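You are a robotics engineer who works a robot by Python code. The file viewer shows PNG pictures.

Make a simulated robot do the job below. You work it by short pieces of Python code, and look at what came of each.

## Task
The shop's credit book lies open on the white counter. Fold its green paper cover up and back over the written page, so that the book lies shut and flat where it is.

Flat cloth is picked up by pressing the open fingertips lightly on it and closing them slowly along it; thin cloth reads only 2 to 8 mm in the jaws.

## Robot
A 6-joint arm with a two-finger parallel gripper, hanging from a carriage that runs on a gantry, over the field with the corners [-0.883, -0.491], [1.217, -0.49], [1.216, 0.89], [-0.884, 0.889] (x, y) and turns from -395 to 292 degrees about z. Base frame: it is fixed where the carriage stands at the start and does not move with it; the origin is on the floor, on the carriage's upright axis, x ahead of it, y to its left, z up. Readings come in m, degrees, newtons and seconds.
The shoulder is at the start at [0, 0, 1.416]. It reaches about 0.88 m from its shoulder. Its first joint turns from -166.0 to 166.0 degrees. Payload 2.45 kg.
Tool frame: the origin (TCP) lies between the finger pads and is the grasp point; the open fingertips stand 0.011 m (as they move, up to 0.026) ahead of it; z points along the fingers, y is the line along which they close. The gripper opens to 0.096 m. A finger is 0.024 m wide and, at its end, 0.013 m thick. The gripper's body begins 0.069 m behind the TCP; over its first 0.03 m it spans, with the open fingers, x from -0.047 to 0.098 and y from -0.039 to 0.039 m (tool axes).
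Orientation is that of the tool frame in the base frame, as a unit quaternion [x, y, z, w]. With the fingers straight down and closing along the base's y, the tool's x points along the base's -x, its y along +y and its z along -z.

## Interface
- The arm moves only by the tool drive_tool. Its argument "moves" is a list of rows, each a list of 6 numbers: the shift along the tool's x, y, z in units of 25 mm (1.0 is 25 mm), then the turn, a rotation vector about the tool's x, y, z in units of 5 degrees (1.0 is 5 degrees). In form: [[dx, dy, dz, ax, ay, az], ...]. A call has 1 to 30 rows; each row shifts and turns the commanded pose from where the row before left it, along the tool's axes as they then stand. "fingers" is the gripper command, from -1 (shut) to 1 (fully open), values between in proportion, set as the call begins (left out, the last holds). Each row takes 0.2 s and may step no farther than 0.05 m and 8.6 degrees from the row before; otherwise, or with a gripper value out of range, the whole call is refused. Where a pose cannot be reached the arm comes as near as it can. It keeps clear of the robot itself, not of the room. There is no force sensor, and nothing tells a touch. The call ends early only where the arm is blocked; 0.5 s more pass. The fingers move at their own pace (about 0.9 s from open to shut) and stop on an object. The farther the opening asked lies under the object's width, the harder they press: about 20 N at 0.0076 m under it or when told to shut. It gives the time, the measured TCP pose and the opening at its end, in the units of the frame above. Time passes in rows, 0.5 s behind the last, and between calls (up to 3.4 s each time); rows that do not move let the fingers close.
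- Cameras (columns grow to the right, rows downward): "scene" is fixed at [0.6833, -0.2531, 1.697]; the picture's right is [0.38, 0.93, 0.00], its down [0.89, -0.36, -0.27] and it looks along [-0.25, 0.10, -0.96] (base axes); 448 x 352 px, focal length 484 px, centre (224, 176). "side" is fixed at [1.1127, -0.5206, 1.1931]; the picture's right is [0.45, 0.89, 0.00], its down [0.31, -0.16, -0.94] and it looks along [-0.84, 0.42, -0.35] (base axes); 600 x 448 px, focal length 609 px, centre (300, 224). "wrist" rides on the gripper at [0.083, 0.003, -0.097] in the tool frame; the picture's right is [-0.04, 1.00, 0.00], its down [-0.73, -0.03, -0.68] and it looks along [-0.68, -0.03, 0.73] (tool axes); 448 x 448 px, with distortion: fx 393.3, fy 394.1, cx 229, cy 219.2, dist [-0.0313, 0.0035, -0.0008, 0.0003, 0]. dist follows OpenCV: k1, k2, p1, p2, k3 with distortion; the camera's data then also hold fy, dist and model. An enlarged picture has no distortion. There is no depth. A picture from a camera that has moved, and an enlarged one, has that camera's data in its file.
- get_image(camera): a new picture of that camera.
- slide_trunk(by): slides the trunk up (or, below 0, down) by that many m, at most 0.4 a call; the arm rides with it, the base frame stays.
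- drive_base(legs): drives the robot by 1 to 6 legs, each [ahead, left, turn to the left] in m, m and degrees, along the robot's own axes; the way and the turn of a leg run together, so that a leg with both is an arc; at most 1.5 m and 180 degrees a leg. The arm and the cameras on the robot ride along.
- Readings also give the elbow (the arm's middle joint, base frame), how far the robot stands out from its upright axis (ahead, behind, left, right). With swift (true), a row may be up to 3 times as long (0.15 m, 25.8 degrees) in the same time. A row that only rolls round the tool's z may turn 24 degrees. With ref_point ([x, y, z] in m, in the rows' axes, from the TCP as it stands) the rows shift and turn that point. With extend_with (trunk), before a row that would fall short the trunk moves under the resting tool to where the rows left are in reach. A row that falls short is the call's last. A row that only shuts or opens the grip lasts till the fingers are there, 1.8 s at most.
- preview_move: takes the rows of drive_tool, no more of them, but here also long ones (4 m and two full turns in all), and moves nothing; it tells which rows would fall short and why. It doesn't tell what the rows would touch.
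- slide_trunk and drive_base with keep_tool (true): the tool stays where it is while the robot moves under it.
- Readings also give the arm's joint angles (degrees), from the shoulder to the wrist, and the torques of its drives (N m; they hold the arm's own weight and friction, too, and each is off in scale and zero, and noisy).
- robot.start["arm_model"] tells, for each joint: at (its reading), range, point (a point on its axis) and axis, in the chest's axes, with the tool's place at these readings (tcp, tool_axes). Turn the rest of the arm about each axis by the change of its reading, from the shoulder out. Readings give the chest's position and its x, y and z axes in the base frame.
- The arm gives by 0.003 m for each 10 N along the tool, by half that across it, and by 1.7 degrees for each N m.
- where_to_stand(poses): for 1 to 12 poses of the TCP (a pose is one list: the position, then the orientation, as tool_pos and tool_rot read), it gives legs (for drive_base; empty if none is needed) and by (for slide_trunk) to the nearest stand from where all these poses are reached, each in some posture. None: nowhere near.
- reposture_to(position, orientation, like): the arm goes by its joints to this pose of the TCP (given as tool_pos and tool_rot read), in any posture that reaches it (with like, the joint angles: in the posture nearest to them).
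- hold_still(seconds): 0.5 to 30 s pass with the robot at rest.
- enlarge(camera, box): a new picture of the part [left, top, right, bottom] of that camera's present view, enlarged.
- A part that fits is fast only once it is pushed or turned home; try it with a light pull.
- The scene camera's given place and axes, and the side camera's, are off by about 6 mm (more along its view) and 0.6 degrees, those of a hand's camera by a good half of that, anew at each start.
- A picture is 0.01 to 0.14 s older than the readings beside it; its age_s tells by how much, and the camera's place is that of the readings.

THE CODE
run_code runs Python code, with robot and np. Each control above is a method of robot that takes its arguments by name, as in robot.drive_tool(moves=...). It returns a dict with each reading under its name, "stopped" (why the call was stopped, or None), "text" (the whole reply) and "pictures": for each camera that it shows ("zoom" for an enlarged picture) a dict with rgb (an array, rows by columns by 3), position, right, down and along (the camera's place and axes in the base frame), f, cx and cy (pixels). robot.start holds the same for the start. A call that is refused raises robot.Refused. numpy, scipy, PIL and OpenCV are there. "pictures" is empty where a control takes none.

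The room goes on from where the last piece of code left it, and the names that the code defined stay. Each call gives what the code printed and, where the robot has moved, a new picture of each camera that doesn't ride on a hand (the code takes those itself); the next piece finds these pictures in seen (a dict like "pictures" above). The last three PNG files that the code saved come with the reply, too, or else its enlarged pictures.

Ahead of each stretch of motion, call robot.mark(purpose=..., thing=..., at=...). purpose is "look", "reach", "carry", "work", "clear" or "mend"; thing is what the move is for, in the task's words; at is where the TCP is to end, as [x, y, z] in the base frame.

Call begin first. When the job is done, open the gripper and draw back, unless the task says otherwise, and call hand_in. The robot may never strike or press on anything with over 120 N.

Request:
begin()

```text
The code runs in /workdir/runs/start0.
clock: 0.0
tool_pos: [0.5032, 0.1111, 1.0148]
tool_rot: [0.0, 1.0, 0.0, 0.002]
width: 0.0959
joint angles: [-12.4, 33.2, 0.0, 82.1, 0.0, -115.2, 12.4]
joint torques: [0.6, 18.59, 0.33, 6.16, 0.15, 0.07, -0.06]
elbow: [0.2202, 0.0473, 1.144]
trunk travel left (down, up): [-0.45, 0.152]
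robot x, y, heading: [0.0002, -0.0032, -0.1]
stands out: [0.55, 0.094, 0.18, 0.124]
chest position: [0.0004, -0.0005, 1.4171]
chest axes: [[1.0, 0.0, 0.0], [0.0, 1.0, 0.0], [0.0, 0.0, 1.0]]
at 0 s; pictures: scene, side
```

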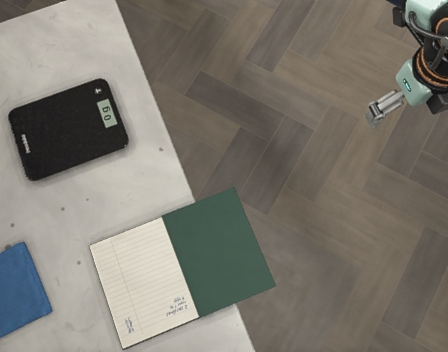

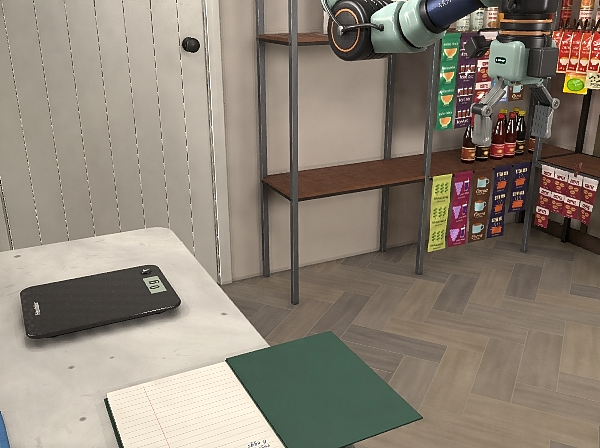

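```python
import json
from PIL import Image
print({k:v for k,v in robot.start.items() if k not in ('pictures',)})
for k,p in robot.start['pictures'].items():
    print(k,{a:b for a,b in p.items() if a!='rgb'})
w=robot.get_image(camera='wrist')
print(w['text'])
p=w['pictures']['wrist']
print({a:b for a,b in p.items() if a!='rgb'})
Image.fromarray(p['rgb']).save('w0.png')
z1=robot.enlarge(camera='scene',box=[70,160,300,352])
Image.fromarray(z1['pictures']['zoom']['rgb']).save('z1.png')
z2=robot.enlarge(camera='side',box=[80,280,440,448])
Image.fromarray(z2['pictures']['zoom']['rgb']).save('z2.png')
for z in (z1,z2):
    print(z['text'], z['pictures']['zoom']['rgb'].shape,{a:b for a,b in z['pictures']['zoom'].items() if a!='rgb'})
```

```text
{'stopped': None, 'text': 'clock: 0.0\ntool_pos: [0.5032, 0.1111, 1.0148]\ntool_rot: [0.0, 1.0, 0.0, 0.002]\nwidth: 0.0959\njoint angles: [-12.4, 33.2, 0.0, 82.1, 0.0, -115.2, 12.4]\njoint torques: [0.6, 18.59, 0.33, 6.16, 0.15, 0.07, -0.06]\nelbow: [0.2202, 0.0473, 1.144]\ntrunk travel left (down, up): [-0.45, 0.152]\nrobot x, y, heading: [0.0002, -0.0032, -0.1]\nstands out: [0.55, 0.094, 0.18, 0.124]\nchest position: [0.0004, -0.0005, 1.4171]\nchest axes: [[1.0, 0.0, 0.0], [0.0, 1.0, 0.0], [0.0, 0.0, 1.0]]', 'clock': 0.0, 'tool_pos': [0.5032, 0.1111, 1.0148], 'tool_rot': [0.0, 1.0, 0.0, 0.002], 'width': 0.0959, 'joint angles': [-12.4, 33.2, 0.0, 82.1, 0.0, -115.2, 12.4], 'joint torques': [0.6, 18.59, 0.33, 6.16, 0.15, 0.07, -0.06], 'elbow': [0.2202, 0.0473, 1.144], 'trunk travel left (down, up)': [-0.45, 0.152], 'robot x, y, heading': [0.0002, -0.0032, -0.1], 'stands out': [0.55, 0.094, 0.18, 0.124], 'chest position': [0.0004, -0.0005, 1.4171], 'chest axes': [[1.0, 0.0, 0.0], [0.0, 1.0, 0.0], [0.0, 0.0, 1.0]], 'arm_model': {'at': [-12.37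, 33.16, 0.0, 82.08, 0.0, -115.17, 12.37], 'range': [[-164.0, 164.0], [-66.0, 124.0], [0.0, 0.0], [2.0, 147.0], [-164.0, 164.0], [-115.0, 55.0], [-172.0, 172.0]], 'point': [[0.0, 0.0, 0.1009], [0.0, 0.0, 0.0], [0.0567, 0.0124, -0.0889], [0.2189, 0.048, -0.2764], [0.3201, 0.0702, -0.2679], [0.5027, 0.1102, -0.1798], [0.5028, 0.1102, -0.2498]], 'axis': [[0.0, 0.0, -1.0], [0.2141, -0.9768, 0.0], [0.0, 0.0, 0.0], [0.2141, -0.9768, 0.0], [0.8836, 0.1937, 0.4264], [0.2141, -0.9768, 0.0], [0.0012, 0.0002, -1.0]], 'slides': [False, False, False, False, False, False, False], 'tcp': [0.503, 0.1103, -0.4014], 'tool_axes': [[-1.0, 0.0001, -0.0012], [0.0001, 1.0, 0.0002], [0.0012, 0.0002, -1.0]]}}
scene {'position': array([ 0.6833, -0.2531,  1.697 ]), 'right': array([0.3753, 0.9269, 0.    ]), 'down': array([ 0.8913, -0.3609, -0.2744]), 'along': array([-0.2543,  0.103 , -0.9616]), 'f': 483.6, 'cx': 224.0, 'cy': 176.0, 'age_s': 0.067}
wrist {'position': array([0.4198, 0.1139, 1.1111]), 'right': array([3.940e-02, 9.992e-01, 6.000e-04]), 'down': array([ 0.7323, -0.0293,  0.6803]), 'along': array([ 0.6799, -0.0264, -0.7329]), 'f': 393.3, 'cx': 229.0, 'cy': 219.2, 'fy': 394.1, 'dist': array([-0.0313,  0.0035, -0.0008,  0.0003,  0.    ]), 'model': 'radial', 'age_s': 0.016}
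side {'position': array([ 1.1127, -0.5206,  1.1931]), 'right': array([0.4483, 0.8939, 0.    ]), 'down': array([ 0.3094, -0.1552, -0.9382]), 'along': array([-0.8386,  0.4206, -0.3461]), 'f': 609.1, 'cx': 300.0, 'cy': 224.0, 'age_s': 0.059}
taken
{'position': array([0.4198, 0.1139, 1.1111]), 'right': array([3.940e-02, 9.992e-01, 6.000e-04]), 'down': array([ 0.7323, -0.0293,  0.6803]), 'along': array([ 0.6799, -0.0264, -0.7329]), 'f': 393.3, 'cx': 229.0, 'cy': 219.2, 'fy': 394.1, 'dist': array([-0.0313,  0.0035, -0.0008,  0.0003,  0.    ]), 'model': 'radial', 'age_s': 0.016}
1.83 times; it has an f, cx and cy of its own (352, 448, 3) {'position': array([ 0.6833, -0.2531,  1.697 ]), 'right': array([0.3753, 0.9269, 0.    ]), 'down': array([ 0.8913, -0.3609, -0.2744]), 'along': array([-0.2543,  0.103 , -0.9616]), 'f': 886.5, 'cx': 295.5, 'cy': 29.3, 'age_s': 0.067}
1.67 times; it has an f, cx and cy of its own (448, 600, 3) {'position': array([ 1.1127, -0.5206,  1.1931]), 'right': array([0.4483, 0.8939, 0.    ]), 'down': array([ 0.3094, -0.1552, -0.9382]), 'along': array([-0.8386,  0.4206, -0.3461]), 'f': 1015.2, 'cx': 366.7, 'cy': 74.7, 'age_s': 0.059}
at 0 s; pictures: w0.png, z1.png, z2.png
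```

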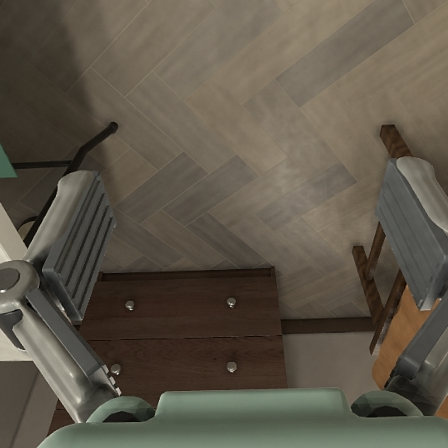

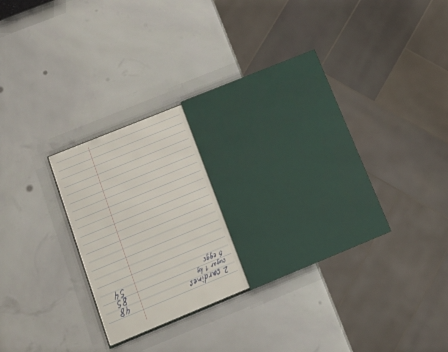

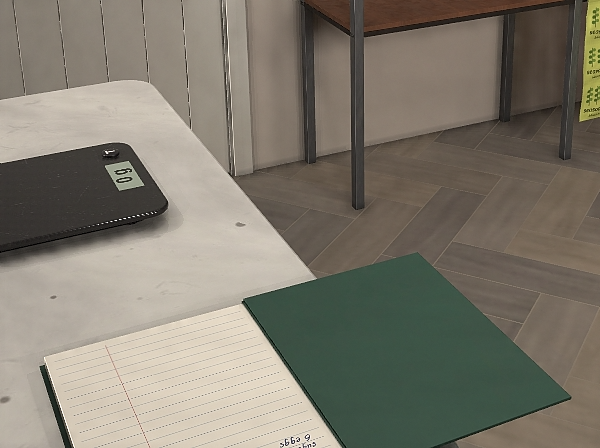

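```python
def zoom(cam,box,name=None):
    z=robot.enlarge(camera=cam,box=box)['pictures']['zoom']
    if name: Image.fromarray(z['rgb']).save(name)
    return z
def montage(zs,name,cols=2):
    h,w,_=zs[0]['rgb'].shape
    rows=(len(zs)+cols-1)//cols
    im=Image.new('RGB',(w*cols,h*rows))
    for i,z in enumerate(zs): im.paste(Image.fromarray(z['rgb']),((i%cols)*w,(i//cols)*h))
    im.save(name)
def around(cam,c,mag=6):
    W,H={'scene':(448,352),'side':(600,448),'wrist':(448,448)}[cam]
    w,h=W/mag,H/mag
    l=min(max(c[0]-w/2,0),W-w); t=min(max(c[1]-h/2,0),H-h)
    return zoom(cam,[l,t,l+w,t+h])
sc=[around('scene',c) for c in [(163,216),(234,187),(198,317),(275,286),(90,243),(123,345)]]
sd=[around('side',c) for c in [(226,359),(331,331),(422,418),(108,395)]]
montage(sc,'sc.png',2); montage(sd,'sd.png',2)
for z in sc+sd: print(z['f'],z['cx'],z['cy'])
```

```text
2903.9 590.3 -64.2
2903.9 163.9 109.9
2903.9 380.1 -670.8
2903.9 -82.3 -484.6
2903.9 1028.7 -226.4
2899.7 829.7 -703.4
3654.9 744.0 -586.0
3654.9 114.0 -418.0
3653.2 -431.7 -895.4
3654.9 1452.0 -802.0
at 0 s; pictures: sc.png, sd.png
```

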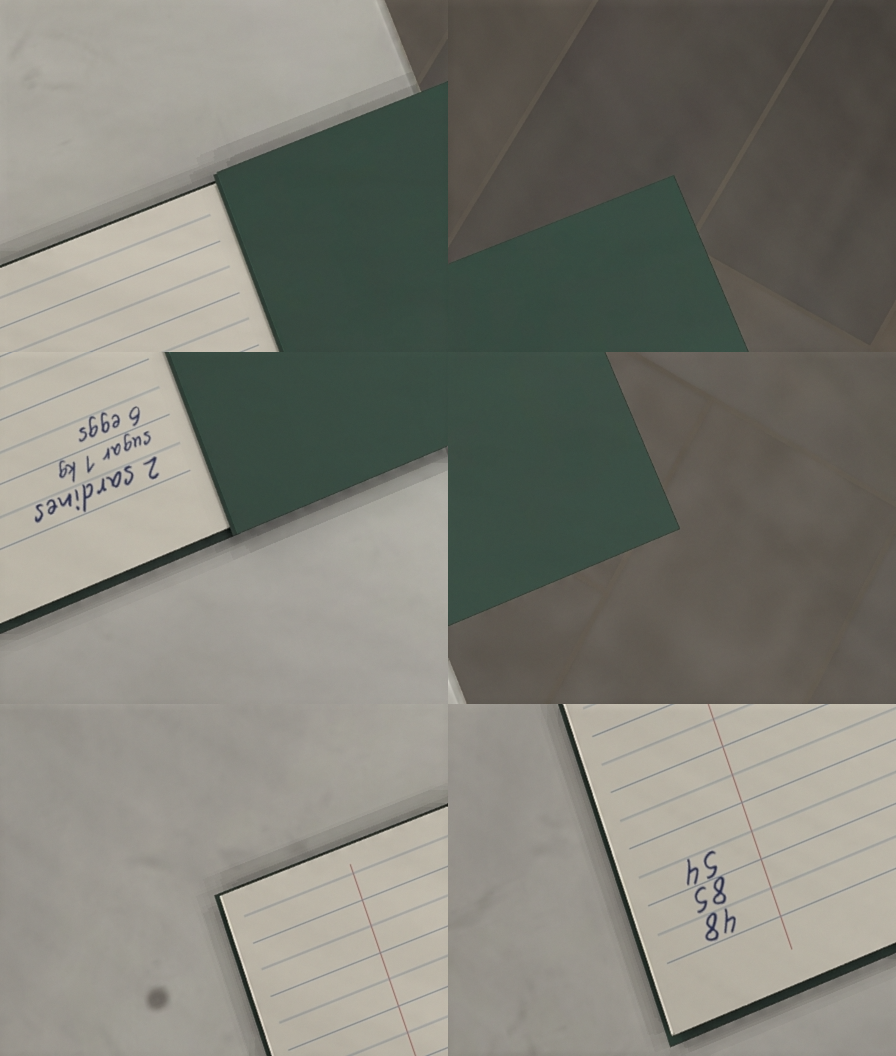

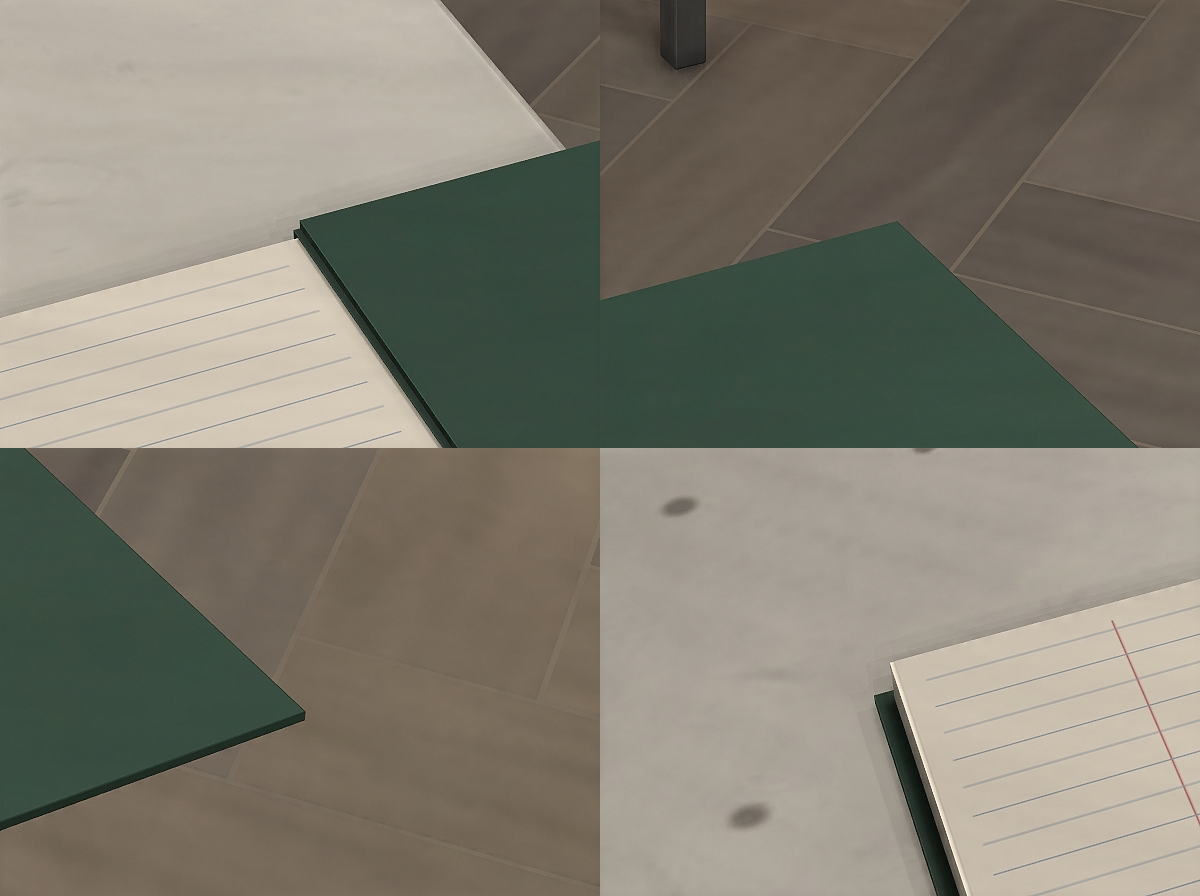

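```python
import cv2
def ray(p,u,v):
    if 'dist' in p and p.get('dist') is not None:
        K=np.array([[p['f'],0,p['cx']],[0,p['fy'],p['cy']],[0,0,1]])
        x,y=cv2.undistortPoints(np.array([[[u,v]]],float),K,np.array(p['dist']))[0,0]
    else:
        x=(u-p['cx'])/p['f']; y=(v-p['cy'])/p['f']
    d=np.array(p['along'])+x*np.array(p['right'])+y*np.array(p['down'])
    return np.array(p['position']),d/np.linalg.norm(d)
def tri(*rs):
    A=np.zeros((3,3));b=np.zeros(3)
    for o,d in rs:
        M=np.eye(3)-np.outer(d,d);A+=M;b+=M@o
    P=np.linalg.solve(A,b)
    return P,[float(np.linalg.norm(np.cross(P-o,d))) for o,d in rs]
def onz(r,z):
    o,d=r; return o+d*(z-o[2])/d[2]
def proj(p,P):
    q=np.array(P)-p['position']; z=q@p['along']
    return np.array([p['cx']+p['f']*(q@p['right'])/z,p['cy']+p.get('fy',p['f'])*(q@p['down'])/z])
np.set_printoptions(precision=4,suppress=True)
print('hinge -x',tri(ray(sc[0],218,173),ray(sd[0],300,220)))
print('free -x',tri(ray(sc[1],674-448,175),ray(sd[1],897-600,221)))
print('free +x',tri(ray(sc[3],680-448,528-352),ray(sd[2],305,711-448)))
print('page -x',tri(ray(sc[4],219,896-704),ray(sd[3],891-600,662-448)))
print('back cover -x',tri(ray(sc[4],214,895-704),ray(sd[3],874-600,696-448)))
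print('spot',tri(ray(sc[4],157,998-704),ray(sd[3],749-600,816-448)))
print('page hinge -x',tri(ray(sc[0],216,183),ray(sd[0],297,238)))
```

```text
hinge -x (array([ 0.4626, -0.2989,  0.7562]), [0.0026811935495601935, 0.0026811935495602256])
free -x (array([ 0.4622, -0.1437,  0.7568]), [0.00243294130418704, 0.002432941304187084])
free +x (array([ 0.6719, -0.1435,  0.7555]), [0.002311683855994493, 0.0023116838559943654])
page -x (array([ 0.4652, -0.4509,  0.7531]), [0.0021996041607538876, 0.002199604160754001])
back cover -x (array([ 0.4622, -0.4543,  0.7442]), [0.002422358522141475, 0.0024223585221414628])
spot (array([ 0.4868, -0.482 ,  0.7422]), [0.00233294656528467, 0.0023329465652847047])
page hinge -x (array([ 0.465 , -0.3007,  0.7536]), [0.0025678858341409657, 0.0025678858341408937])
at 0 s; pictures: none, as the robot has not moved
```

```python
S=robot.start['pictures']['scene']; D=robot.start['pictures']['side']
zc=0.742
for n,uv in dict(edge1=(116,0),edge2=(195,201),edge3=(255,351),blue1=(24,242),blue2=(52,312),blue3=(0,336),blue4=(0,251),sc1=(106,77),sc2=(130,146),sc3=(30,182),sc4=(7,111)).items():
    print(n,onz(ray(S,*uv),zc))
print('hinge+x',onz(ray(sc[2],236,535-352),0.756),'hinge-x',onz(ray(sc[0],218,173),0.756),'free',onz(ray(sc[1],674-448,175),0.756),onz(ray(sc[3],680-448,528-352),0.756))
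g1=zoom('side',[420,0,600,160],'g1.png')
g2=zoom('scene',[340,10,448,140],'g2.png')
g3=zoom('scene',[0,220,130,352],'g3.png')
for g in (g1,g2): print(g['f'],g['cx'],g['cy'])
```

```text
edge1 [-0.0509 -0.2228  0.742 ]
edge2 [ 0.4575 -0.225   0.742 ]
edge3 [ 0.7664 -0.2245  0.742 ]
blue1 [ 0.4081 -0.5682  0.742 ]
blue2 [ 0.5572 -0.5548  0.742 ]
blue3 [ 0.5624 -0.6576  0.742 ]
blue4 [ 0.4076 -0.6167  0.742 ]
sc1 [ 0.126  -0.3051  0.742 ]
sc2 [ 0.2965 -0.3085  0.742 ]
sc3 [ 0.2936 -0.5236  0.742 ]
sc4 [ 0.123  -0.5262  0.742 ]
hinge+x [ 0.6735 -0.2974  0.756 ] hinge-x [ 0.4637 -0.2964  0.756 ] free [ 0.4633 -0.1415  0.756 ] [ 0.6733 -0.1417  0.756 ]
1705.6 -240.0 627.2
1309.3 -158.5 449.5
at 0 s; pictures: g1.png, g2.png, g3.png
```

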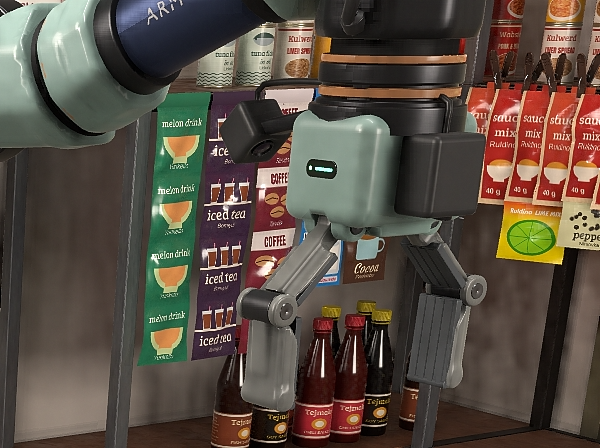

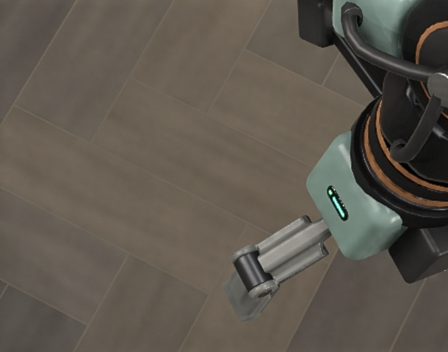

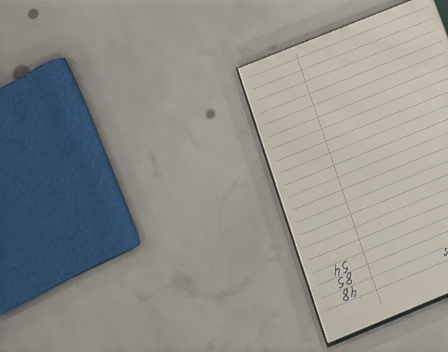

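```python
from scipy.spatial.transform import Rotation as Rot
am=robot.start['arm_model']
idx=[0,1,3,4,5,6]
q_at=np.array(am['at'])[idx]; rng=np.array(am['range'])[idx]
pts=np.array(am['point'])[idx]; axs=np.array(am['axis'])[idx]; axs/=np.linalg.norm(axs,axis=1)[:,None]
tcp0=np.array(am['tcp']); R0=Rot.from_matrix(np.array(am['tool_axes']).T).as_matrix()
def rodr(a,t):
    K=np.array([[0,-a[2],a[1]],[a[2],0,-a[0]],[-a[1],a[0],0]]);return np.eye(3)+np.sin(t)*K+(1-np.cos(t))*K@K
def fk(q,full=False):
    R=np.eye(3);t=np.zeros(3);A=[];P=[]
    for i in range(6):
        A.append(R@axs[i]);P.append(R@pts[i]+t)
        Ri=rodr(axs[i],np.radians(q[i]-q_at[i])); t=R@(pts[i]-Ri@pts[i])+t; R=R@Ri
    p=R@tcp0+t
    return (p,R@R0,np.array(A),np.array(P)) if full else (p,R@R0)
def ik(p,R,q0,it=40):
    q=np.array(q0,float)
    for k in range(it):
        pc,Rc,A,P=fk(q,True)
        e=np.r_[p-pc,0.25*Rot.from_matrix(R@Rc.T).as_rotvec()]
        if np.linalg.norm(e)<2e-4: return q,True
        J=np.r_[np.cross(A,pc-P).T,0.25*A.T]
        dq=np.degrees(J.T@np.linalg.solve(J@J.T+1e-5*np.eye(6),e))
        m=np.abs(dq).max()
        if m>20: dq*=20/m
        q+=dq
    return q,False
def margin(q): return np.minimum(q-rng[:,0],rng[:,1]-q)
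HY,HZ=-0.298,0.7545
Rdown=np.diag([-1.,1,-1])
def Rx(d): return Rot.from_euler('x',d,degrees=True).as_matrix()
def Ry(d): return Rot.from_euler('y',d,degrees=True).as_matrix()
def Rz(d): return Rot.from_euler('z',d,degrees=True).as_matrix()
def handR(phi,psi,flip=False):
    R=Rx(phi-90)@Ry(-psi)@Rdown
    return R@Rz(180) if flip else R
def arcP(th,r,gx): return np.array([gx,HY+r*np.cos(np.radians(th)),HZ+r*np.sin(np.radians(th))])
print(handR(0,30),handR(150,30))
import time
t0=time.time()
res=[]
ths=np.arange(0,151,15)
for psi in (0,15,30,45):
  gx=0.567-psi/45*0.05
  for bx in (-0.1,0,0.1,0.2):
    for by in (-0.4,-0.3,-0.2,-0.1,0):
      for sz in (1.0,1.1,1.2,1.3,1.417):
        B=np.array([bx,by,sz]); q=q_at.copy(); ok=True; mm=[];Q=[]
        q,ok=ik(arcP(90,0.15,gx)-B,handR(90,psi),q)
        if not ok: continue
        q90=q.copy()
        for seq in ([90,75,60,45,30,15,0],[105,120,135,150]):
            q=q90
            for th in seq:
                q,ok=ik(arcP(th,0.15,gx)-B,handR(th,psi),q,15)
                if not ok: break
                mm.append(margin(q)); Q.append(q)
            if not ok: break
        if ok:
            res.append((np.min(mm),psi,bx,by,sz,np.min(mm,0),Q[6],Q[-1]))
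res.sort(key=lambda r:-r[0])
print(time.time()-t0,len(res))
np.set_printoptions(precision=1,suppress=True,linewidth=200)
for r in res[:40]: print(round(r[0],1),*r[1:])
np.set_printoptions(precision=4)
```

```text
[[-0.866  0.     0.5  ]
 [-0.5    0.    -0.866]
 [-0.    -1.    -0.   ]] [[-0.866  0.     0.5  ]
 [ 0.433  0.5    0.75 ]
 [-0.25   0.866 -0.433]]
8.150592565536499 115
23.7 45 0 -0.3 1.2 [123.4  80.5  25.2  72.1  23.7 147. ] [-40.6  31.1  34.  -91.9 -86.   25. ] [ 36.2  17.7  85.6  66.7 -83.   -5.2]
22.9 45 0 -0.2 1.2 [118.7  75.7  26.1  70.   22.9 156.2] [-30.1  16.   58.7 -94.  -75.6  15.8] [ 45.3  29.4  67.1  69.  -88.7 -14.8]
22.3 45 0 -0.1 1.2 [111.9  70.8  26.4  67.5  22.3 138.3] [-16.8   8.3  69.4 -96.5 -62.5  13.9] [ 52.1  50.4  28.4  69.1 -88.9 -33.7]
19.8 45 0.1 -0.2 1.3 [109.6  55.2  19.8  70.3  22.3 136.4] [-38.7  11.6  42.9 -93.7 -84.9  35.6] [ 54.4  18.9  65.   68.8 -92.7 -29.9]
18.5 45 0.1 -0.1 1.3 [103.3  53.   18.5  61.7  21.1 122.1] [ -22.7    1.2   56.7 -102.3  -71.2   34.1] [ 60.7  44.1  20.5  66.4 -91.  -49.9]
18.4 45 -0.1 -0.2 1.1 [125.7  77.6  42.8  72.8  18.4 154.9] [-24.4  29.1  57.6 -91.2 -69.4   3.5] [ 38.3  46.4  55.2  67.5 -84.2  -7.5]
17.6 45 -0.1 -0.3 1.1 [130.1  80.6  29.7  71.1  17.6 156.8] [-33.9  43.4  31.7 -92.9 -79.2  15.2] [ 29.8  35.2  76.   63.4 -80.8   4.8]
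11.4 45 0.1 -0.1 1.2 [103.3  55.2  11.4  69.8  12.2 144.6] [-22.7  -7.6  87.4 -94.2 -68.   11. ] [  60.7   33.6   60.    69.6 -102.1  -22.9]
10.3 45 -0.1 -0.1 1.0 [118.8  52.3  20.2  85.4  10.3 137.8] [-13.3  23.4  85.8 -78.6 -60.2 -22.2] [ 45.2  71.7  22.2  69.1 -87.7 -17.2]
9.4 45 0.2 -0.1 1.3 [ 93.1  36.1  11.3  68.2   9.4 129.2] [-34.1 -13.1  71.  -95.8 -80.8  32.6] [  70.9   28.4   49.7   64.3 -105.5  -41.7]
8.8 45 0 -0.1 1.1 [111.9  71.5  22.1  78.    8.8 141.7] [-16.8   5.5  92.  -86.  -62.   -8.5] [ 52.1  46.5  55.   70.2 -96.8 -12.5]
8.5 30 0 -0.2 1.2 [121.   79.   18.   74.    8.5 140.4] [-30.   38.4  20.  -90.  -90.   31.6] [ 43.   45.   42.5  63.7 -97.3 -22.5]
7.7 45 0.1 -0.4 1.2 [106.5  61.1   7.7  80.2  14.1 142.3] [ -57.5   35.8   25.1  -83.8 -100.9   29.7] [ 32.2  -4.6 113.4  64.7 -81.7   1.6]
7.7 45 0.1 -0.2 1.2 [109.6  61.3   7.7  72.8  14.8 158.1] [-38.7   0.8  78.5 -91.2 -83.8  10.7] [ 54.4  17.8  85.4  70.8 -99.5 -11.6]
6.9 45 0.2 -0.2 1.3 [ 97.8  38.    6.9  77.9   9.9 140.2] [-52.5  -2.1  60.5 -86.1 -96.4  31.8] [  66.2    9.6   77.9   67.8 -105.1  -30.8]
6.7 45 -0.1 -0.2 1.0 [125.7  71.8  42.8  79.8   6.7 145.5] [-24.4  28.9  76.8 -84.2 -70.2 -16.7] [ 38.3  51.   65.4  66.8 -90.    6.1]
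6.5 45 0.1 -0.3 1.2 [114.1  66.9   6.5  75.2  18.7 157.8] [-49.9  13.5  62.4 -88.8 -94.7  14.2] [ 45.4   5.4 102.2  69.2 -92.8  -4.5]
6.5 45 0 -0.4 1.1 [115.4  80.5  20.5  74.7   6.5 150.3] [-48.6  39.7  38.8 -89.3 -93.5  11.5] [ 24.4  14.5 109.8  58.9 -82.9  18.7]
6.4 45 0 -0.2 1.1 [118.7  78.2  20.5  75.5   6.4 150.7] [-30.1  12.2  83.3 -88.5 -75.1  -5.7] [ 45.3  32.   81.6  69.5 -94.9   1.3]
5.6 45 0 -0.3 1.1 [123.4  87.8  20.1  74.1   5.6 159.1] [-40.6  22.7  68.  -89.9 -85.6  -0.7] [ 36.2  21.9  98.6  65.8 -90.   10.6]
5.6 45 -0.1 -0.3 1.0 [130.1  73.5  43.   75.7   5.6 153.6] [-33.9  38.3  60.3 -88.3 -79.   -8.8] [ 29.8  41.6  84.2  62.1 -87.5  17.8]
5.1 45 0.2 -0.3 1.3 [101.4  38.4   5.1  84.9  11.1 133.4] [ -62.6   15.2   37.5  -79.1 -103.9   38.6] [ 58.7  -5.1  95.2  69.  -99.  -25.6]
2.4 30 0.2 -0.2 1.3 [103.5  51.4   9.5  84.3   2.4 135.6] [ -47.6   10.9   44.   -79.7 -104.3   36.4] [  60.5   19.3   67.7   60.6 -112.6  -31.3]
2.4 45 0.1 0 1.1 [ 98.8  52.8   7.8  81.6   2.4 127.9] [ -1.9 -13.2 111.5 -82.4 -47.5 -11.2] [  65.2   56.7   34.8   68.9 -105.6  -26.5]
2.4 45 0.2 0 1.2 [ 89.9  36.4   3.8  61.2   2.4 121.1] [  -3.1  -26.3  101.7 -102.8  -49.7   19.3] [  74.1   49.8   29.7   63.7 -108.9  -41.8]
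2.1 30 0.2 -0.1 1.3 [ 98.3  47.8  13.2  75.5   2.1 121.1] [-32.9  -1.8  60.1 -88.5 -92.4  31.7] [  65.7   44.2   24.1   52.8 -106.5  -50.9]
-0.1 30 0.1 -0.1 1.2 [107.2  66.8  19.   72.8  -0.1 139.1] [-24.    4.2  74.5 -91.2 -84.1  11.3] [  56.8   49.5   33.7   60.3 -107.5  -32.9]
-0.5 30 0.1 -0.2 1.2 [113.3  73.3  16.1  75.7  -0.5 157.7] [-37.1  13.6  62.1 -88.3 -96.9  14.3] [  50.7   29.1   71.    66.2 -109.6  -14.1]
-0.8 30 0.1 -0.3 1.2 [117.2  79.9  15.3  81.   -0.8 147. ] [ -46.8   30.1   35.8  -83.  -105.3   25. ] [  42.3   16.5   90.6   67.2 -104.9   -4. ]
-0.8 30 -0.1 -0.2 1.0 [127.   51.6  22.1  74.4  -0.8 150.3] [-25.   43.8  50.3 -89.6 -85.   -4. ] [ 37.   72.4  24.1  64.7 -95.8 -11.7]
-1.5 45 0.1 -0.1 1.1 [103.3  56.3   2.8  77.5  -1.5 139.3] [-22.7  -9.7 108.4 -86.5 -67.9  -9.3] [  60.7   35.4   75.7   74.  -107.6   -5.8]
-3.1 45 0.2 -0.1 1.2 [ 93.1  38.7  -3.1  71.6   1.4 137. ] [-34.2 -21.4  98.7 -92.4 -79.4  12.9] [  70.9   25.4   73.8   71.3 -113.6  -21.1]
-3.7 45 0 -0.1 1.0 [111.9  72.9  20.1  87.2  -3.7 131.4] [-16.8   8.2 107.6 -76.8 -64.8 -28.8] [  52.1   51.1   65.2   72.5 -101.6    1.7]
-4.2 45 0.1 -0.4 1.1 [106.5  67.7   0.9  74.1  -4.2 148.4] [ -57.5   24.7   64.9  -89.9 -102.5    0.5] [ 32.2   1.7 126.8  63.5 -90.4  19.3]
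-4.2 45 0.1 -0.2 1.1 [109.6  64.6   0.8  74.9  -4.2 148.7] [-38.7  -1.4 100.  -89.1 -83.8  -8.6] [  54.4   22.    98.4   74.3 -104.7    5.2]
-5.3 45 0.1 -0.3 1.1 [114.1  76.    0.4  73.5  -5.3 157.1] [-49.9  10.   86.2 -90.5 -94.8  -6.3] [ 45.4  10.9 115.   71.  -99.1  12.8]
-6.0 30 0 -0.2 1.1 [121.   79.   33.4  74.   -6.  151.6] [-30.   25.4  63.7 -90.  -90.    0.9] [  43.    45.    61.3   67.1 -105.1   -5. ]
-6.4 30 0.2 -0.3 1.2 [106.9  67.4  -3.   81.4  -6.4 155.6] [ -57.1   14.7   60.7  -82.6 -116.1   16.4] [  52.9    5.8  105.1   70.6 -115.5   -4.1]
-7.1 30 0 -0.3 1.1 [124.9  84.2  33.3  75.9  -7.1 159.9] [-39.1  39.8  38.6 -88.1 -98.9  11.7] [  34.8   33.5   82.5   67.1 -101.9    7.2]
-7.7 45 0.2 0 1.1 [ 89.9  36.1  -7.7  76.7  -6.2 122.2] [ -3.1 -29.9 122.9 -87.3 -48.2  -4. ] [  74.1   46.3   55.5   72.6 -117.3  -19.3]
at 0 s; pictures: none, as the robot has not moved
```

```python
def keyposes(psi,gx):
    L=[(arcP(th,0.147,gx),handR(th,psi)) for th in range(0,136,15)]
    L+=[(np.array([gx,HY-0.147*np.cos(np.radians(25))-0.005,0.825]),handR(135,psi)),(np.array([gx-0.01,-0.468,0.80]),handR(135,psi)),(np.array([gx-0.03,-0.50,0.82]),handR(135,psi)),(np.array([gx-0.06,-0.52,0.92]),handR(120,psi))]
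    pre=(L[0][0]-0.07*L[0][1][:,2],L[0][1])
    return [pre]+L
res=[]
for psi in (40,45,50):
  for bx in (0,0.05,0.1):
    for by in (-0.25,-0.2,-0.15,-0.1):
      for sz in (1.2,1.24,1.28,1.32):
        B=np.array([bx,by,sz]); q=np.array([-25,15,58,-94,-70,15.]);Q=[];low=9
        for p,R in keyposes(psi,0.515):
            q,ok=ik(p-B,R,q,15)
            if not ok: break
            Q.append(q); low=min(low,fk(q,True)[3][2][2]+sz)
        if ok:
            mm=np.array([margin(q) for q in Q]); res.append((mm.min(),psi,bx,by,sz,mm.min(0),round(low,3)))
res.sort(key=lambda r:-r[0])
np.set_printoptions(precision=1)
for r in res[:30]: print(round(r[0],1),*r[1:])
np.set_printoptions(precision=4)
print(proj(sd[2],[0.6719,-0.1435,0.7555])-proj(sd[2],[0.6719,-0.1435,0.7535]))
```

```text
25.0 50 0 -0.15 1.28 [106.9  67.4  25.   57.8  25.  119.1] 0.927
24.6 50 0 -0.2 1.28 [110.1  68.5  24.6  60.5  24.7 130.7] 0.928
23.3 50 0.05 -0.15 1.32 [102.1  58.8  23.5  56.8  23.3 112.8] 0.964
21.3 50 0 -0.25 1.24 [113.9  72.1  28.1  67.   21.3 144. ] 0.892
21.3 50 0 -0.15 1.24 [106.9  68.5  30.1  63.1  21.3 131.2] 0.888
20.8 50 0 -0.2 1.24 [110.1  70.3  28.8  65.3  20.8 139. ] 0.89
20.2 50 0.05 -0.25 1.28 [108.6  61.8  24.1  67.8  20.2 136.5] 0.924
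19.4 50 0.05 -0.15 1.28 [102.1  59.6  26.3  61.7  19.4 125.8] 0.924
19.4 50 0 -0.1 1.2 [104.1  64.9  28.2  66.1  19.4 127.2] 0.845
19.3 50 0.05 -0.2 1.28 [105.   60.7  24.9  65.1  19.3 132.9] 0.924
17.7 50 0 -0.15 1.2 [106.9  69.   26.   67.7  17.7 139.1] 0.848
17.7 50 0.1 -0.15 1.32 [ 96.8  50.6  24.7  61.4  17.7 118.3] 0.964
17.7 50 0.1 -0.2 1.32 [ 99.3  51.3  23.3  66.1  17.7 125.3] 0.964
17.4 45 0 -0.15 1.24 [107.6  71.2  30.9  65.3  17.4 130.2] 0.891
17.3 50 0 -0.25 1.2 [113.9  74.9  24.3  69.8  17.3 151.3] 0.856
17.1 50 0 -0.2 1.2 [110.1  72.2  24.7  68.9  17.1 146. ] 0.852
17.1 50 0.05 -0.1 1.24 [ 99.6  59.2  24.   62.4  17.1 123.5] 0.884
16.5 45 0 -0.25 1.24 [114.6  75.1  27.1  68.9  16.5 139.5] 0.896
16.5 45 0 -0.2 1.24 [110.8  73.2  29.7  67.3  16.5 139.3] 0.893
16.2 50 0.05 -0.25 1.24 [108.6  64.8  19.2  69.9  16.2 145. ] 0.885
15.8 50 0.05 -0.15 1.24 [102.1  60.7  21.2  65.6  15.8 134. ] 0.884
15.7 45 0.05 -0.15 1.28 [103.   62.1  26.5  64.6  15.7 125.4] 0.924
15.6 45 0.05 -0.25 1.28 [109.5  64.8  18.4  70.4  15.6 130.2] 0.925
15.6 50 0.05 -0.2 1.24 [105.   62.9  19.8  68.   15.6 140.2] 0.885
15.2 50 0.1 -0.1 1.28 [ 94.7  50.5  21.4  59.7  15.2 116.8] 0.924
15.1 45 0.05 -0.2 1.28 [105.9  63.5  25.2  67.8  15.1 133.7] 0.925
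14.8 50 0.1 -0.25 1.28 [102.5  53.7  16.3  71.3  14.8 137.3] 0.924
14.3 45 0.1 -0.15 1.32 [ 97.9  53.1  24.2  65.1  14.3 118.3] 0.964
14.0 50 0.1 -0.15 1.28 [ 96.8  51.6  18.6  64.6  14.  127.3] 0.924
13.9 50 0.1 -0.2 1.28 [ 99.3  52.6  17.2  68.3  13.9 133.1] 0.924
[ 0.7626 -8.8955]
at 0 s; pictures: none, as the robot has not moved
```

```python
PSI=48; GX=0.515
robot.mark(purpose='reach',thing='green paper cover',at=[GX,-0.150,0.755])
r=robot.drive_base(legs=[[0,-0.17,0]])
print(r['text'])
r=robot.slide_trunk(by=-0.147)
print(r['text'])
w1=robot.get_image(camera='wrist')['pictures']['wrist']
Image.fromarray(w1['rgb']).save('w1.png')
```

```text
clock: 1.6
tool_pos: [0.5026, -0.0584, 1.0145]
tool_rot: [0.001, 1.0, 0.0, 0.002]
width: 0.0959
joint angles: [-12.4, 33.1, 0.0, 82.1, 0.0, -115.2, 12.4]
joint torques: [0.67, 19.99, 0.35, 6.18, 0.01, 0.0, -0.04]
elbow: [0.2174, -0.1223, 1.1388]
trunk travel left (down, up): [-0.45, 0.152]
robot x, y, heading: [0.0037, -0.1694, -0.2]
stands out: [0.55, 0.094, 0.18, 0.124]
chest position: [0.0013, -0.1681, 1.4158]
chest axes: [[1.0, -0.0014, 0.0], [0.0014, 1.0, 0.0], [0.0, 0.0, 1.0]]
clock: 4.0
tool_pos: [0.5026, -0.0589, 0.8681]
tool_rot: [0.001, 1.0, 0.0, 0.002]
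width: 0.0959
joint angles: [-12.4, 33.1, 0.0, 82.2, 0.0, -115.3, 12.4]
joint torques: [0.01, 19.01, 0.47, 6.17, 0.13, 0.18, -0.09]
elbow: [0.2197, -0.1228, 0.9935]
trunk travel left (down, up): [-0.303, 0.299]
robot x, y, heading: [0.0037, -0.1698, -0.2]
stands out: [0.55, 0.094, 0.18, 0.124]
chest position: [0.001, -0.1674, 1.2682]
chest axes: [[1.0, -0.0015, -0.0001], [0.0015, 1.0, 0.0], [0.0001, 0.0, 1.0]]
at 4 s; pictures: scene, side, w1.png
```

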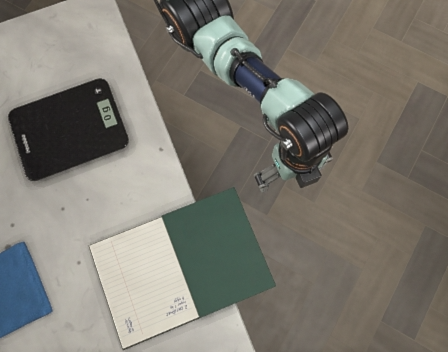

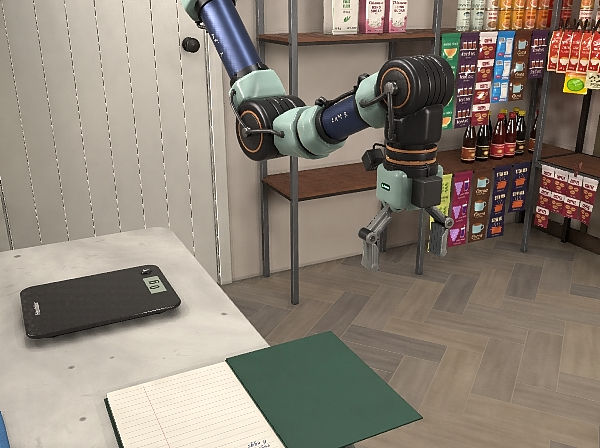

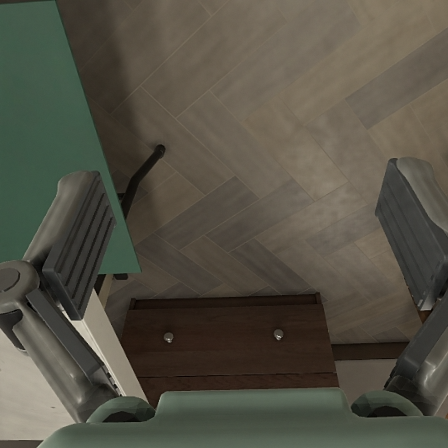

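```python
wa=around('wrist',(54,20)); wb=around('wrist',(135,268))
montage([wa,wb],'wz.png',2)
for z in (wa,wb): print({a:b for a,b in z.items() if a!='rgb'})
print(onz(ray(w1,54.5,0.5),0.756),onz(ray(w1,141,272),0.756))
```

```text
{'position': array([ 0.419 , -0.0542,  0.9637]), 'right': array([0.0413, 0.9991, 0.001 ]), 'down': array([ 0.7323, -0.0309,  0.6803]), 'along': array([ 0.6798, -0.0273, -0.733 ]), 'f': 2277.2, 'cx': 1251.3, 'cy': 1288.3, 'age_s': 0.045}
{'position': array([ 0.419 , -0.0542,  0.9637]), 'right': array([0.0413, 0.9991, 0.001 ]), 'down': array([ 0.7323, -0.0309,  0.6803]), 'along': array([ 0.6798, -0.0273, -0.733 ]), 'f': 2340.9, 'cx': 785.7, 'cy': -67.5, 'age_s': 0.045}
[ 0.4653 -0.1398  0.756 ] [ 0.6678 -0.1369  0.756 ]
at 4 s; pictures: wz.png
```

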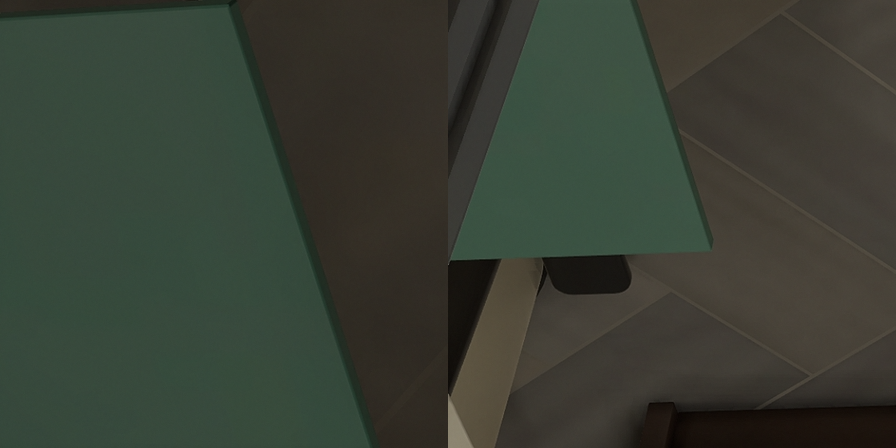

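```python
ra=ray(wa,228,5); rb=ray(wb,709-448,251)
for z in (0.748,0.750,0.752,0.754,0.756):
    a,b=onz(ra,z),onz(rb,z); print(z,a,b,np.linalg.norm(a-b))
print(tri(ra,ray(sc[1],674-448,175),ray(sd[1],897-600,221)))
print(tri(rb,ray(sc[3],680-448,528-352),ray(sd[2],305,711-448)))
print(tri(ra,ray(sd[1],897-600,221)),tri(rb,ray(sd[2],305,711-448)))
print(tri(ra,ray(sc[1],674-448,175)),tri(rb,ray(sc[3],680-448,528-352)))
from PIL import ImageDraw
def pose(r): return np.array(r['tool_pos']),Rot.from_quat(r['tool_rot']).as_matrix()
p,R=pose(r)
def overlay(z,Ps,col=(255,0,0)):
    im=Image.fromarray(z['rgb']);d=ImageDraw.Draw(im)
    for P in Ps:
        u,v=proj(z,P); d.ellipse([u-2,v-2,u+2,v+2],outline=col)
    z=dict(z);z['rgb']=np.array(im);return z
Ps=[p]+[p+R@np.array([x,y,z]) for x in(-.012,.012) for y in (-.048,.048) for z in (0.011,-0.03)]
a=overlay(zoom('side',[350,195,470,285]),Ps); b=overlay(zoom('scene',[240,140,330,210]),Ps)
Image.fromarray(a['rgb']).save('a.png');Image.fromarray(b['rgb']).save('b.png')
```

```text
0.748 [ 0.467  -0.1428  0.748 ] [ 0.6783 -0.1402  0.748 ] 0.21131600592285726
0.75 [ 0.4666 -0.142   0.75  ] [ 0.6759 -0.1394  0.75  ] 0.2093566549175457
0.752 [ 0.4661 -0.1412  0.752 ] [ 0.6735 -0.1386  0.752 ] 0.2073973039122341
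0.754 [ 0.4657 -0.1404  0.754 ] [ 0.6711 -0.1378  0.754 ] 0.20543795290692243
0.756 [ 0.4652 -0.1395  0.756 ] [ 0.6687 -0.137   0.756 ] 0.20347860190161082
(array([ 0.4632, -0.1423,  0.7562]), [0.003460359683009122, 0.000788548836360597, 0.0041581791949026215])
(array([ 0.6714, -0.1412,  0.7533]), [0.003090221136303549, 0.0018472167196089946, 0.0038075090762837156])
(array([ 0.4632, -0.1428,  0.7561]), [0.0038011860812188583, 0.003801186081219024]) (array([ 0.6693, -0.1404,  0.7534]), [0.003170331635733843, 0.003170331635733788])
(array([ 0.4643, -0.1406,  0.7557]), [0.00139152345471276, 0.001391523454712783]) (array([ 0.6737, -0.14  ,  0.7513]), [0.001253519748601435, 0.001253519748601436])
at 4 s; pictures: a.png, b.png
```

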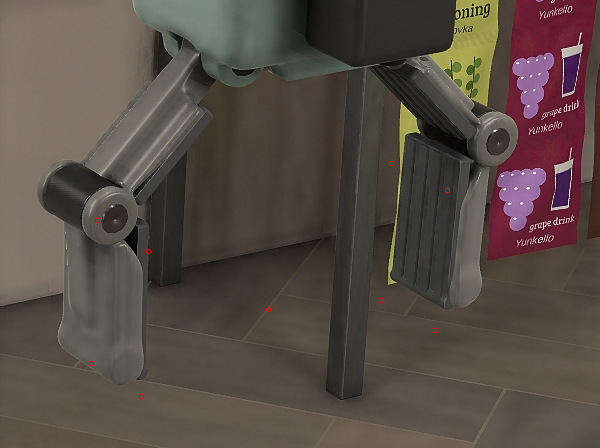

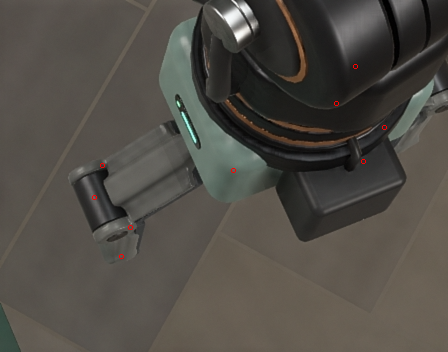

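```python
from scipy.spatial.transform import Slerp
def rows_from(p,R,L):
    rows=[]
    for pn,Rn in L:
        d=R.T@(pn-p)/0.025; w=np.degrees(Rot.from_matrix(R.T@Rn).as_rotvec())/5
        rows.append([float(x) for x in np.r_[d,w]]); p,R=pn,Rn
    return rows
def ease(n,a=0.25):
    t=(np.arange(n)+0.5)/n; v=np.minimum(1,np.minimum(t,1-t)/a+0.15); s=np.cumsum(v); return s/s[-1]
def seg(p0,R0_,p1,R1,n,a=0.25):
    sl=Slerp([0,1],Rot.from_matrix([R0_,R1]))
    return [(p0+(p1-p0)*s,sl(min(s,1)).as_matrix()) for s in ease(n,a)]
def handpts(g):
    P=[[x,s*y,z] for x in(-.012,.012) for s in(-1,1) for y in (g/2,g/2+.013) for z in (0.026,0,-0.025)]
    P+=[[x,s*(g/2+.025),-0.035] for x in(-.014,.014) for s in(-1,1)]
    P+=[[x,y,z] for x in(-.047,0.03,.098) for y in(-.039,0,.039) for z in(-.069,-.1,-.13)]
    return np.array(P)
def boxd(P,lo,hi): return np.linalg.norm(np.maximum(0,np.maximum(np.array(lo)-P,P-np.array(hi))),axis=1).min()
HY,HZ=-0.297,0.750
Rg=handR(0,PSI); pg=arcP(0,0.147,GX); ppre=pg-0.07*Rg[:,2]
p,R=pose(r)
L=seg(p,R,ppre,Rg,16)
B=np.array(r['chest position']); q=np.array(r['joint angles'])[idx]
for pn,Rn in L:
    P=pn+handpts(0.096 if pn[2]>0.83 else 0.05)@Rn.T
    q,ok=ik(pn-B,Rn,q)
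    print(pn,round(boxd(P,[.46,-.3,.748],[.675,-.14,.757]),3),round(boxd(P,[-1,-1,0],[1,-.222,.743]),3),q.round(0),ok)
rows=rows_from(p,R,L)
print(np.round(rows,2))
print(robot.preview_move(moves=rows)['text'])
```

```text
[ 0.5018 -0.0598  0.8656] 0.086 0.14 [ -13.   32.   83.   -2. -115.   11.] True
[ 0.5002 -0.0616  0.8609] 0.084 0.137 [ -14.   31.   84.   -6. -114.   10.] True
[ 0.4979 -0.0642  0.854 ] 0.082 0.133 [ -16.   30.   85.  -12. -112.    7.] True
[ 0.4948 -0.0676  0.845 ] 0.078 0.128 [ -19.   27.   86.  -19. -109.    5.] True
[ 0.4918 -0.0709  0.836 ] 0.074 0.125 [ -22.   25.   86.  -26. -106.    3.] True
[ 0.4888 -0.0743  0.827 ] 0.066 0.128 [ -24.   22.   86.  -33. -102.    2.] True
[ 0.4858 -0.0777  0.818 ] 0.059 0.123 [-27.  20.  85. -39. -98.   2.] True
[ 0.4828 -0.081   0.8091] 0.054 0.119 [-29.  18.  83. -46. -94.   3.] True
[ 0.4798 -0.0844  0.8001] 0.048 0.115 [-31.  16.  80. -53. -90.   5.] True
[ 0.4768 -0.0878  0.7911] 0.041 0.112 [-33.  14.  77. -59. -86.   7.] True
[ 0.4738 -0.0911  0.7821] 0.034 0.108 [-34.  13.  72. -67. -83.  11.] True
[ 0.4707 -0.0945  0.7731] 0.028 0.104 [-35.  12.  67. -74. -81.  15.] True
[ 0.4677 -0.0979  0.7641] 0.024 0.101 [-36.  12.  60. -83. -79.  20.] True
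[ 0.4654 -0.1005  0.7572] 0.024 0.097 [-36.  13.  54. -89. -79.  25.] True
[ 0.4638 -0.1022  0.7525] 0.022 0.094 [-36.  13.  49. -94. -79.  28.] True
[ 0.463  -0.1032  0.75  ] 0.021 0.092 [-36.  14.  46. -96. -79.  30.] True
[[ 0.03 -0.04  0.1   0.35 -0.16 -0.16]
 [ 0.07 -0.06  0.19  0.67 -0.3  -0.3 ]
 [ 0.11 -0.08  0.28  0.99 -0.44 -0.44]
 [ 0.16 -0.06  0.36  1.28 -0.57 -0.57]
 [ 0.18 -0.01  0.36  1.28 -0.57 -0.57]
 [ 0.19  0.04  0.35  1.28 -0.57 -0.57]
 [ 0.21  0.09  0.33  1.28 -0.57 -0.57]
 [ 0.22  0.13  0.31  1.28 -0.57 -0.57]
 [ 0.23  0.18  0.28  1.28 -0.57 -0.57]
 [ 0.23  0.22  0.25  1.28 -0.57 -0.57]
 [ 0.23  0.26  0.21  1.28 -0.57 -0.57]
 [ 0.22  0.29  0.17  1.28 -0.57 -0.57]
 [ 0.22  0.32  0.12  1.28 -0.57 -0.57]
 [ 0.16  0.26  0.06  0.99 -0.44 -0.44]
 [ 0.1   0.18  0.02  0.67 -0.3  -0.3 ]
 [ 0.05  0.1   0.    0.35 -0.16 -0.16]]
every row is in reach
at 4 s; pictures: scene, side
```

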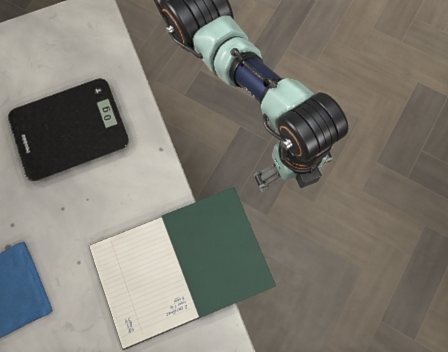

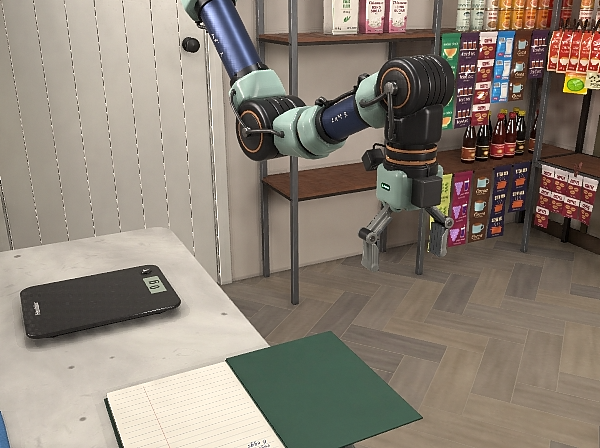

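```python
robot.mark(purpose='reach',thing='green paper cover',at=[float(x) for x in pg])
r=robot.drive_tool(moves=rows,fingers=-0.25)
print(r['text'])
p,R=pose(r); print(p-ppre,np.degrees(Rot.from_matrix(Rg.T@R).as_rotvec()))
w2=robot.get_image(camera='wrist')['pictures']['wrist']
Image.fromarray(w2['rgb']).resize((896,896),Image.LANCZOS).save('w2.png')
print({a:b for a,b in w2.items() if a!='rgb'})
```

```text
clock: 7.6
tool_pos: [0.4621, -0.1018, 0.7497]
tool_rot: [-0.286, 0.647, -0.646, 0.288]
width: 0.0357
joint angles: [-35.8, 14.1, 0.0, 45.7, -96.1, -79.4, 30.8]
joint torques: [0.39, 13.31, 0.48, 5.47, -1.23, -0.7, -0.14]
elbow: [0.0952, -0.0988, 0.9349]
joints allow a turn about the tool's z of: [140.0, -200.0]
trunk travel left (down, up): [-0.303, 0.299]
robot x, y, heading: [0.0037, -0.1698, -0.2]
stands out: [0.489, 0.096, 0.278, 0.124]
chest position: [0.0012, -0.1672, 1.2682]
chest axes: [[1.0, -0.0015, 0.0002], [0.0015, 1.0, 0.0001], [-0.0002, -0.0001, 1.0]]
[-0.0009  0.0014 -0.0003] [-0.0081  0.1244  0.1809]
{'position': array([ 0.3365, -0.0995,  0.7462]), 'right': array([ 0.0266,  0.0322, -0.9991]), 'down': array([-0.0118,  0.9994,  0.032 ]), 'along': array([0.9996, 0.0109, 0.027 ]), 'f': 393.3, 'cx': 229.0, 'cy': 219.2, 'fy': 394.1, 'dist': array([-0.0313,  0.0035, -0.0008,  0.0003,  0.    ]), 'model': 'radial', 'age_s': 0.032}
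at 8 s; pictures: scene, side, w2.png
```

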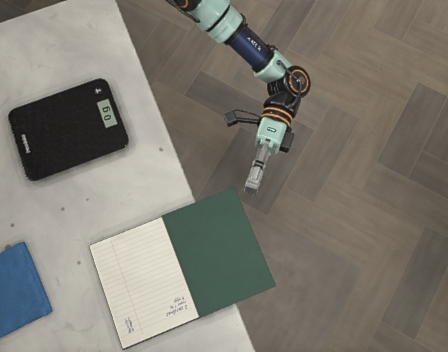

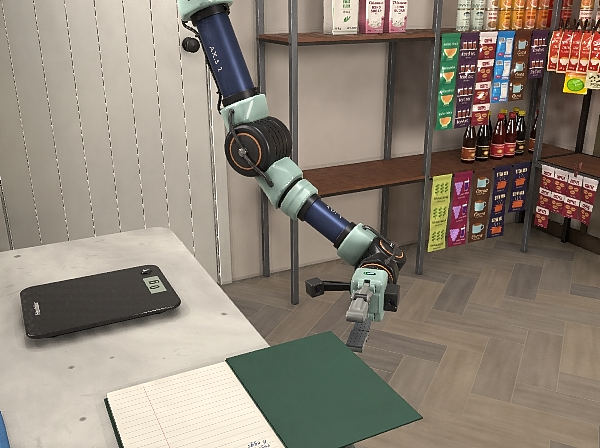

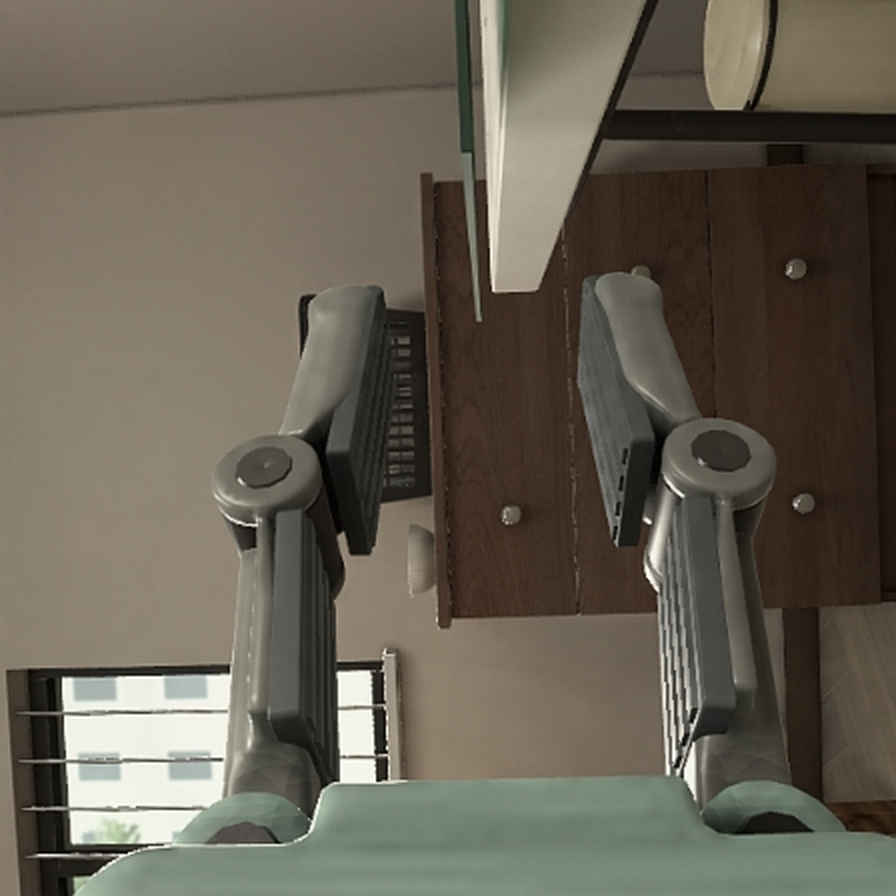

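```python
wc=zoom('wrist',[165,50,320,205],'wc.png')
sa=zoom('scene',[215,150,295,213]); 
sb=zoom('side',[310,290,410,365])
Ps=[p]+[p+R@np.array([x,y,z]) for x in(-.012,.012) for y in (-.01785,.01785) for z in (0.024,)]
Image.fromarray(overlay(sa,Ps)['rgb']).resize((896,704),Image.LANCZOS).save('sa.png');Image.fromarray(overlay(sb,Ps)['rgb']).resize((1200,896),Image.LANCZOS).save('sb.png')
Image.fromarray(wc['rgb']).resize((896,896),Image.LANCZOS).save('wc.png')
print(wc['f'],wc['cx'],wc['cy'])
```

```text
1130.0 184.9 488.3
at 8 s; pictures: sa.png, sb.png, wc.png
```

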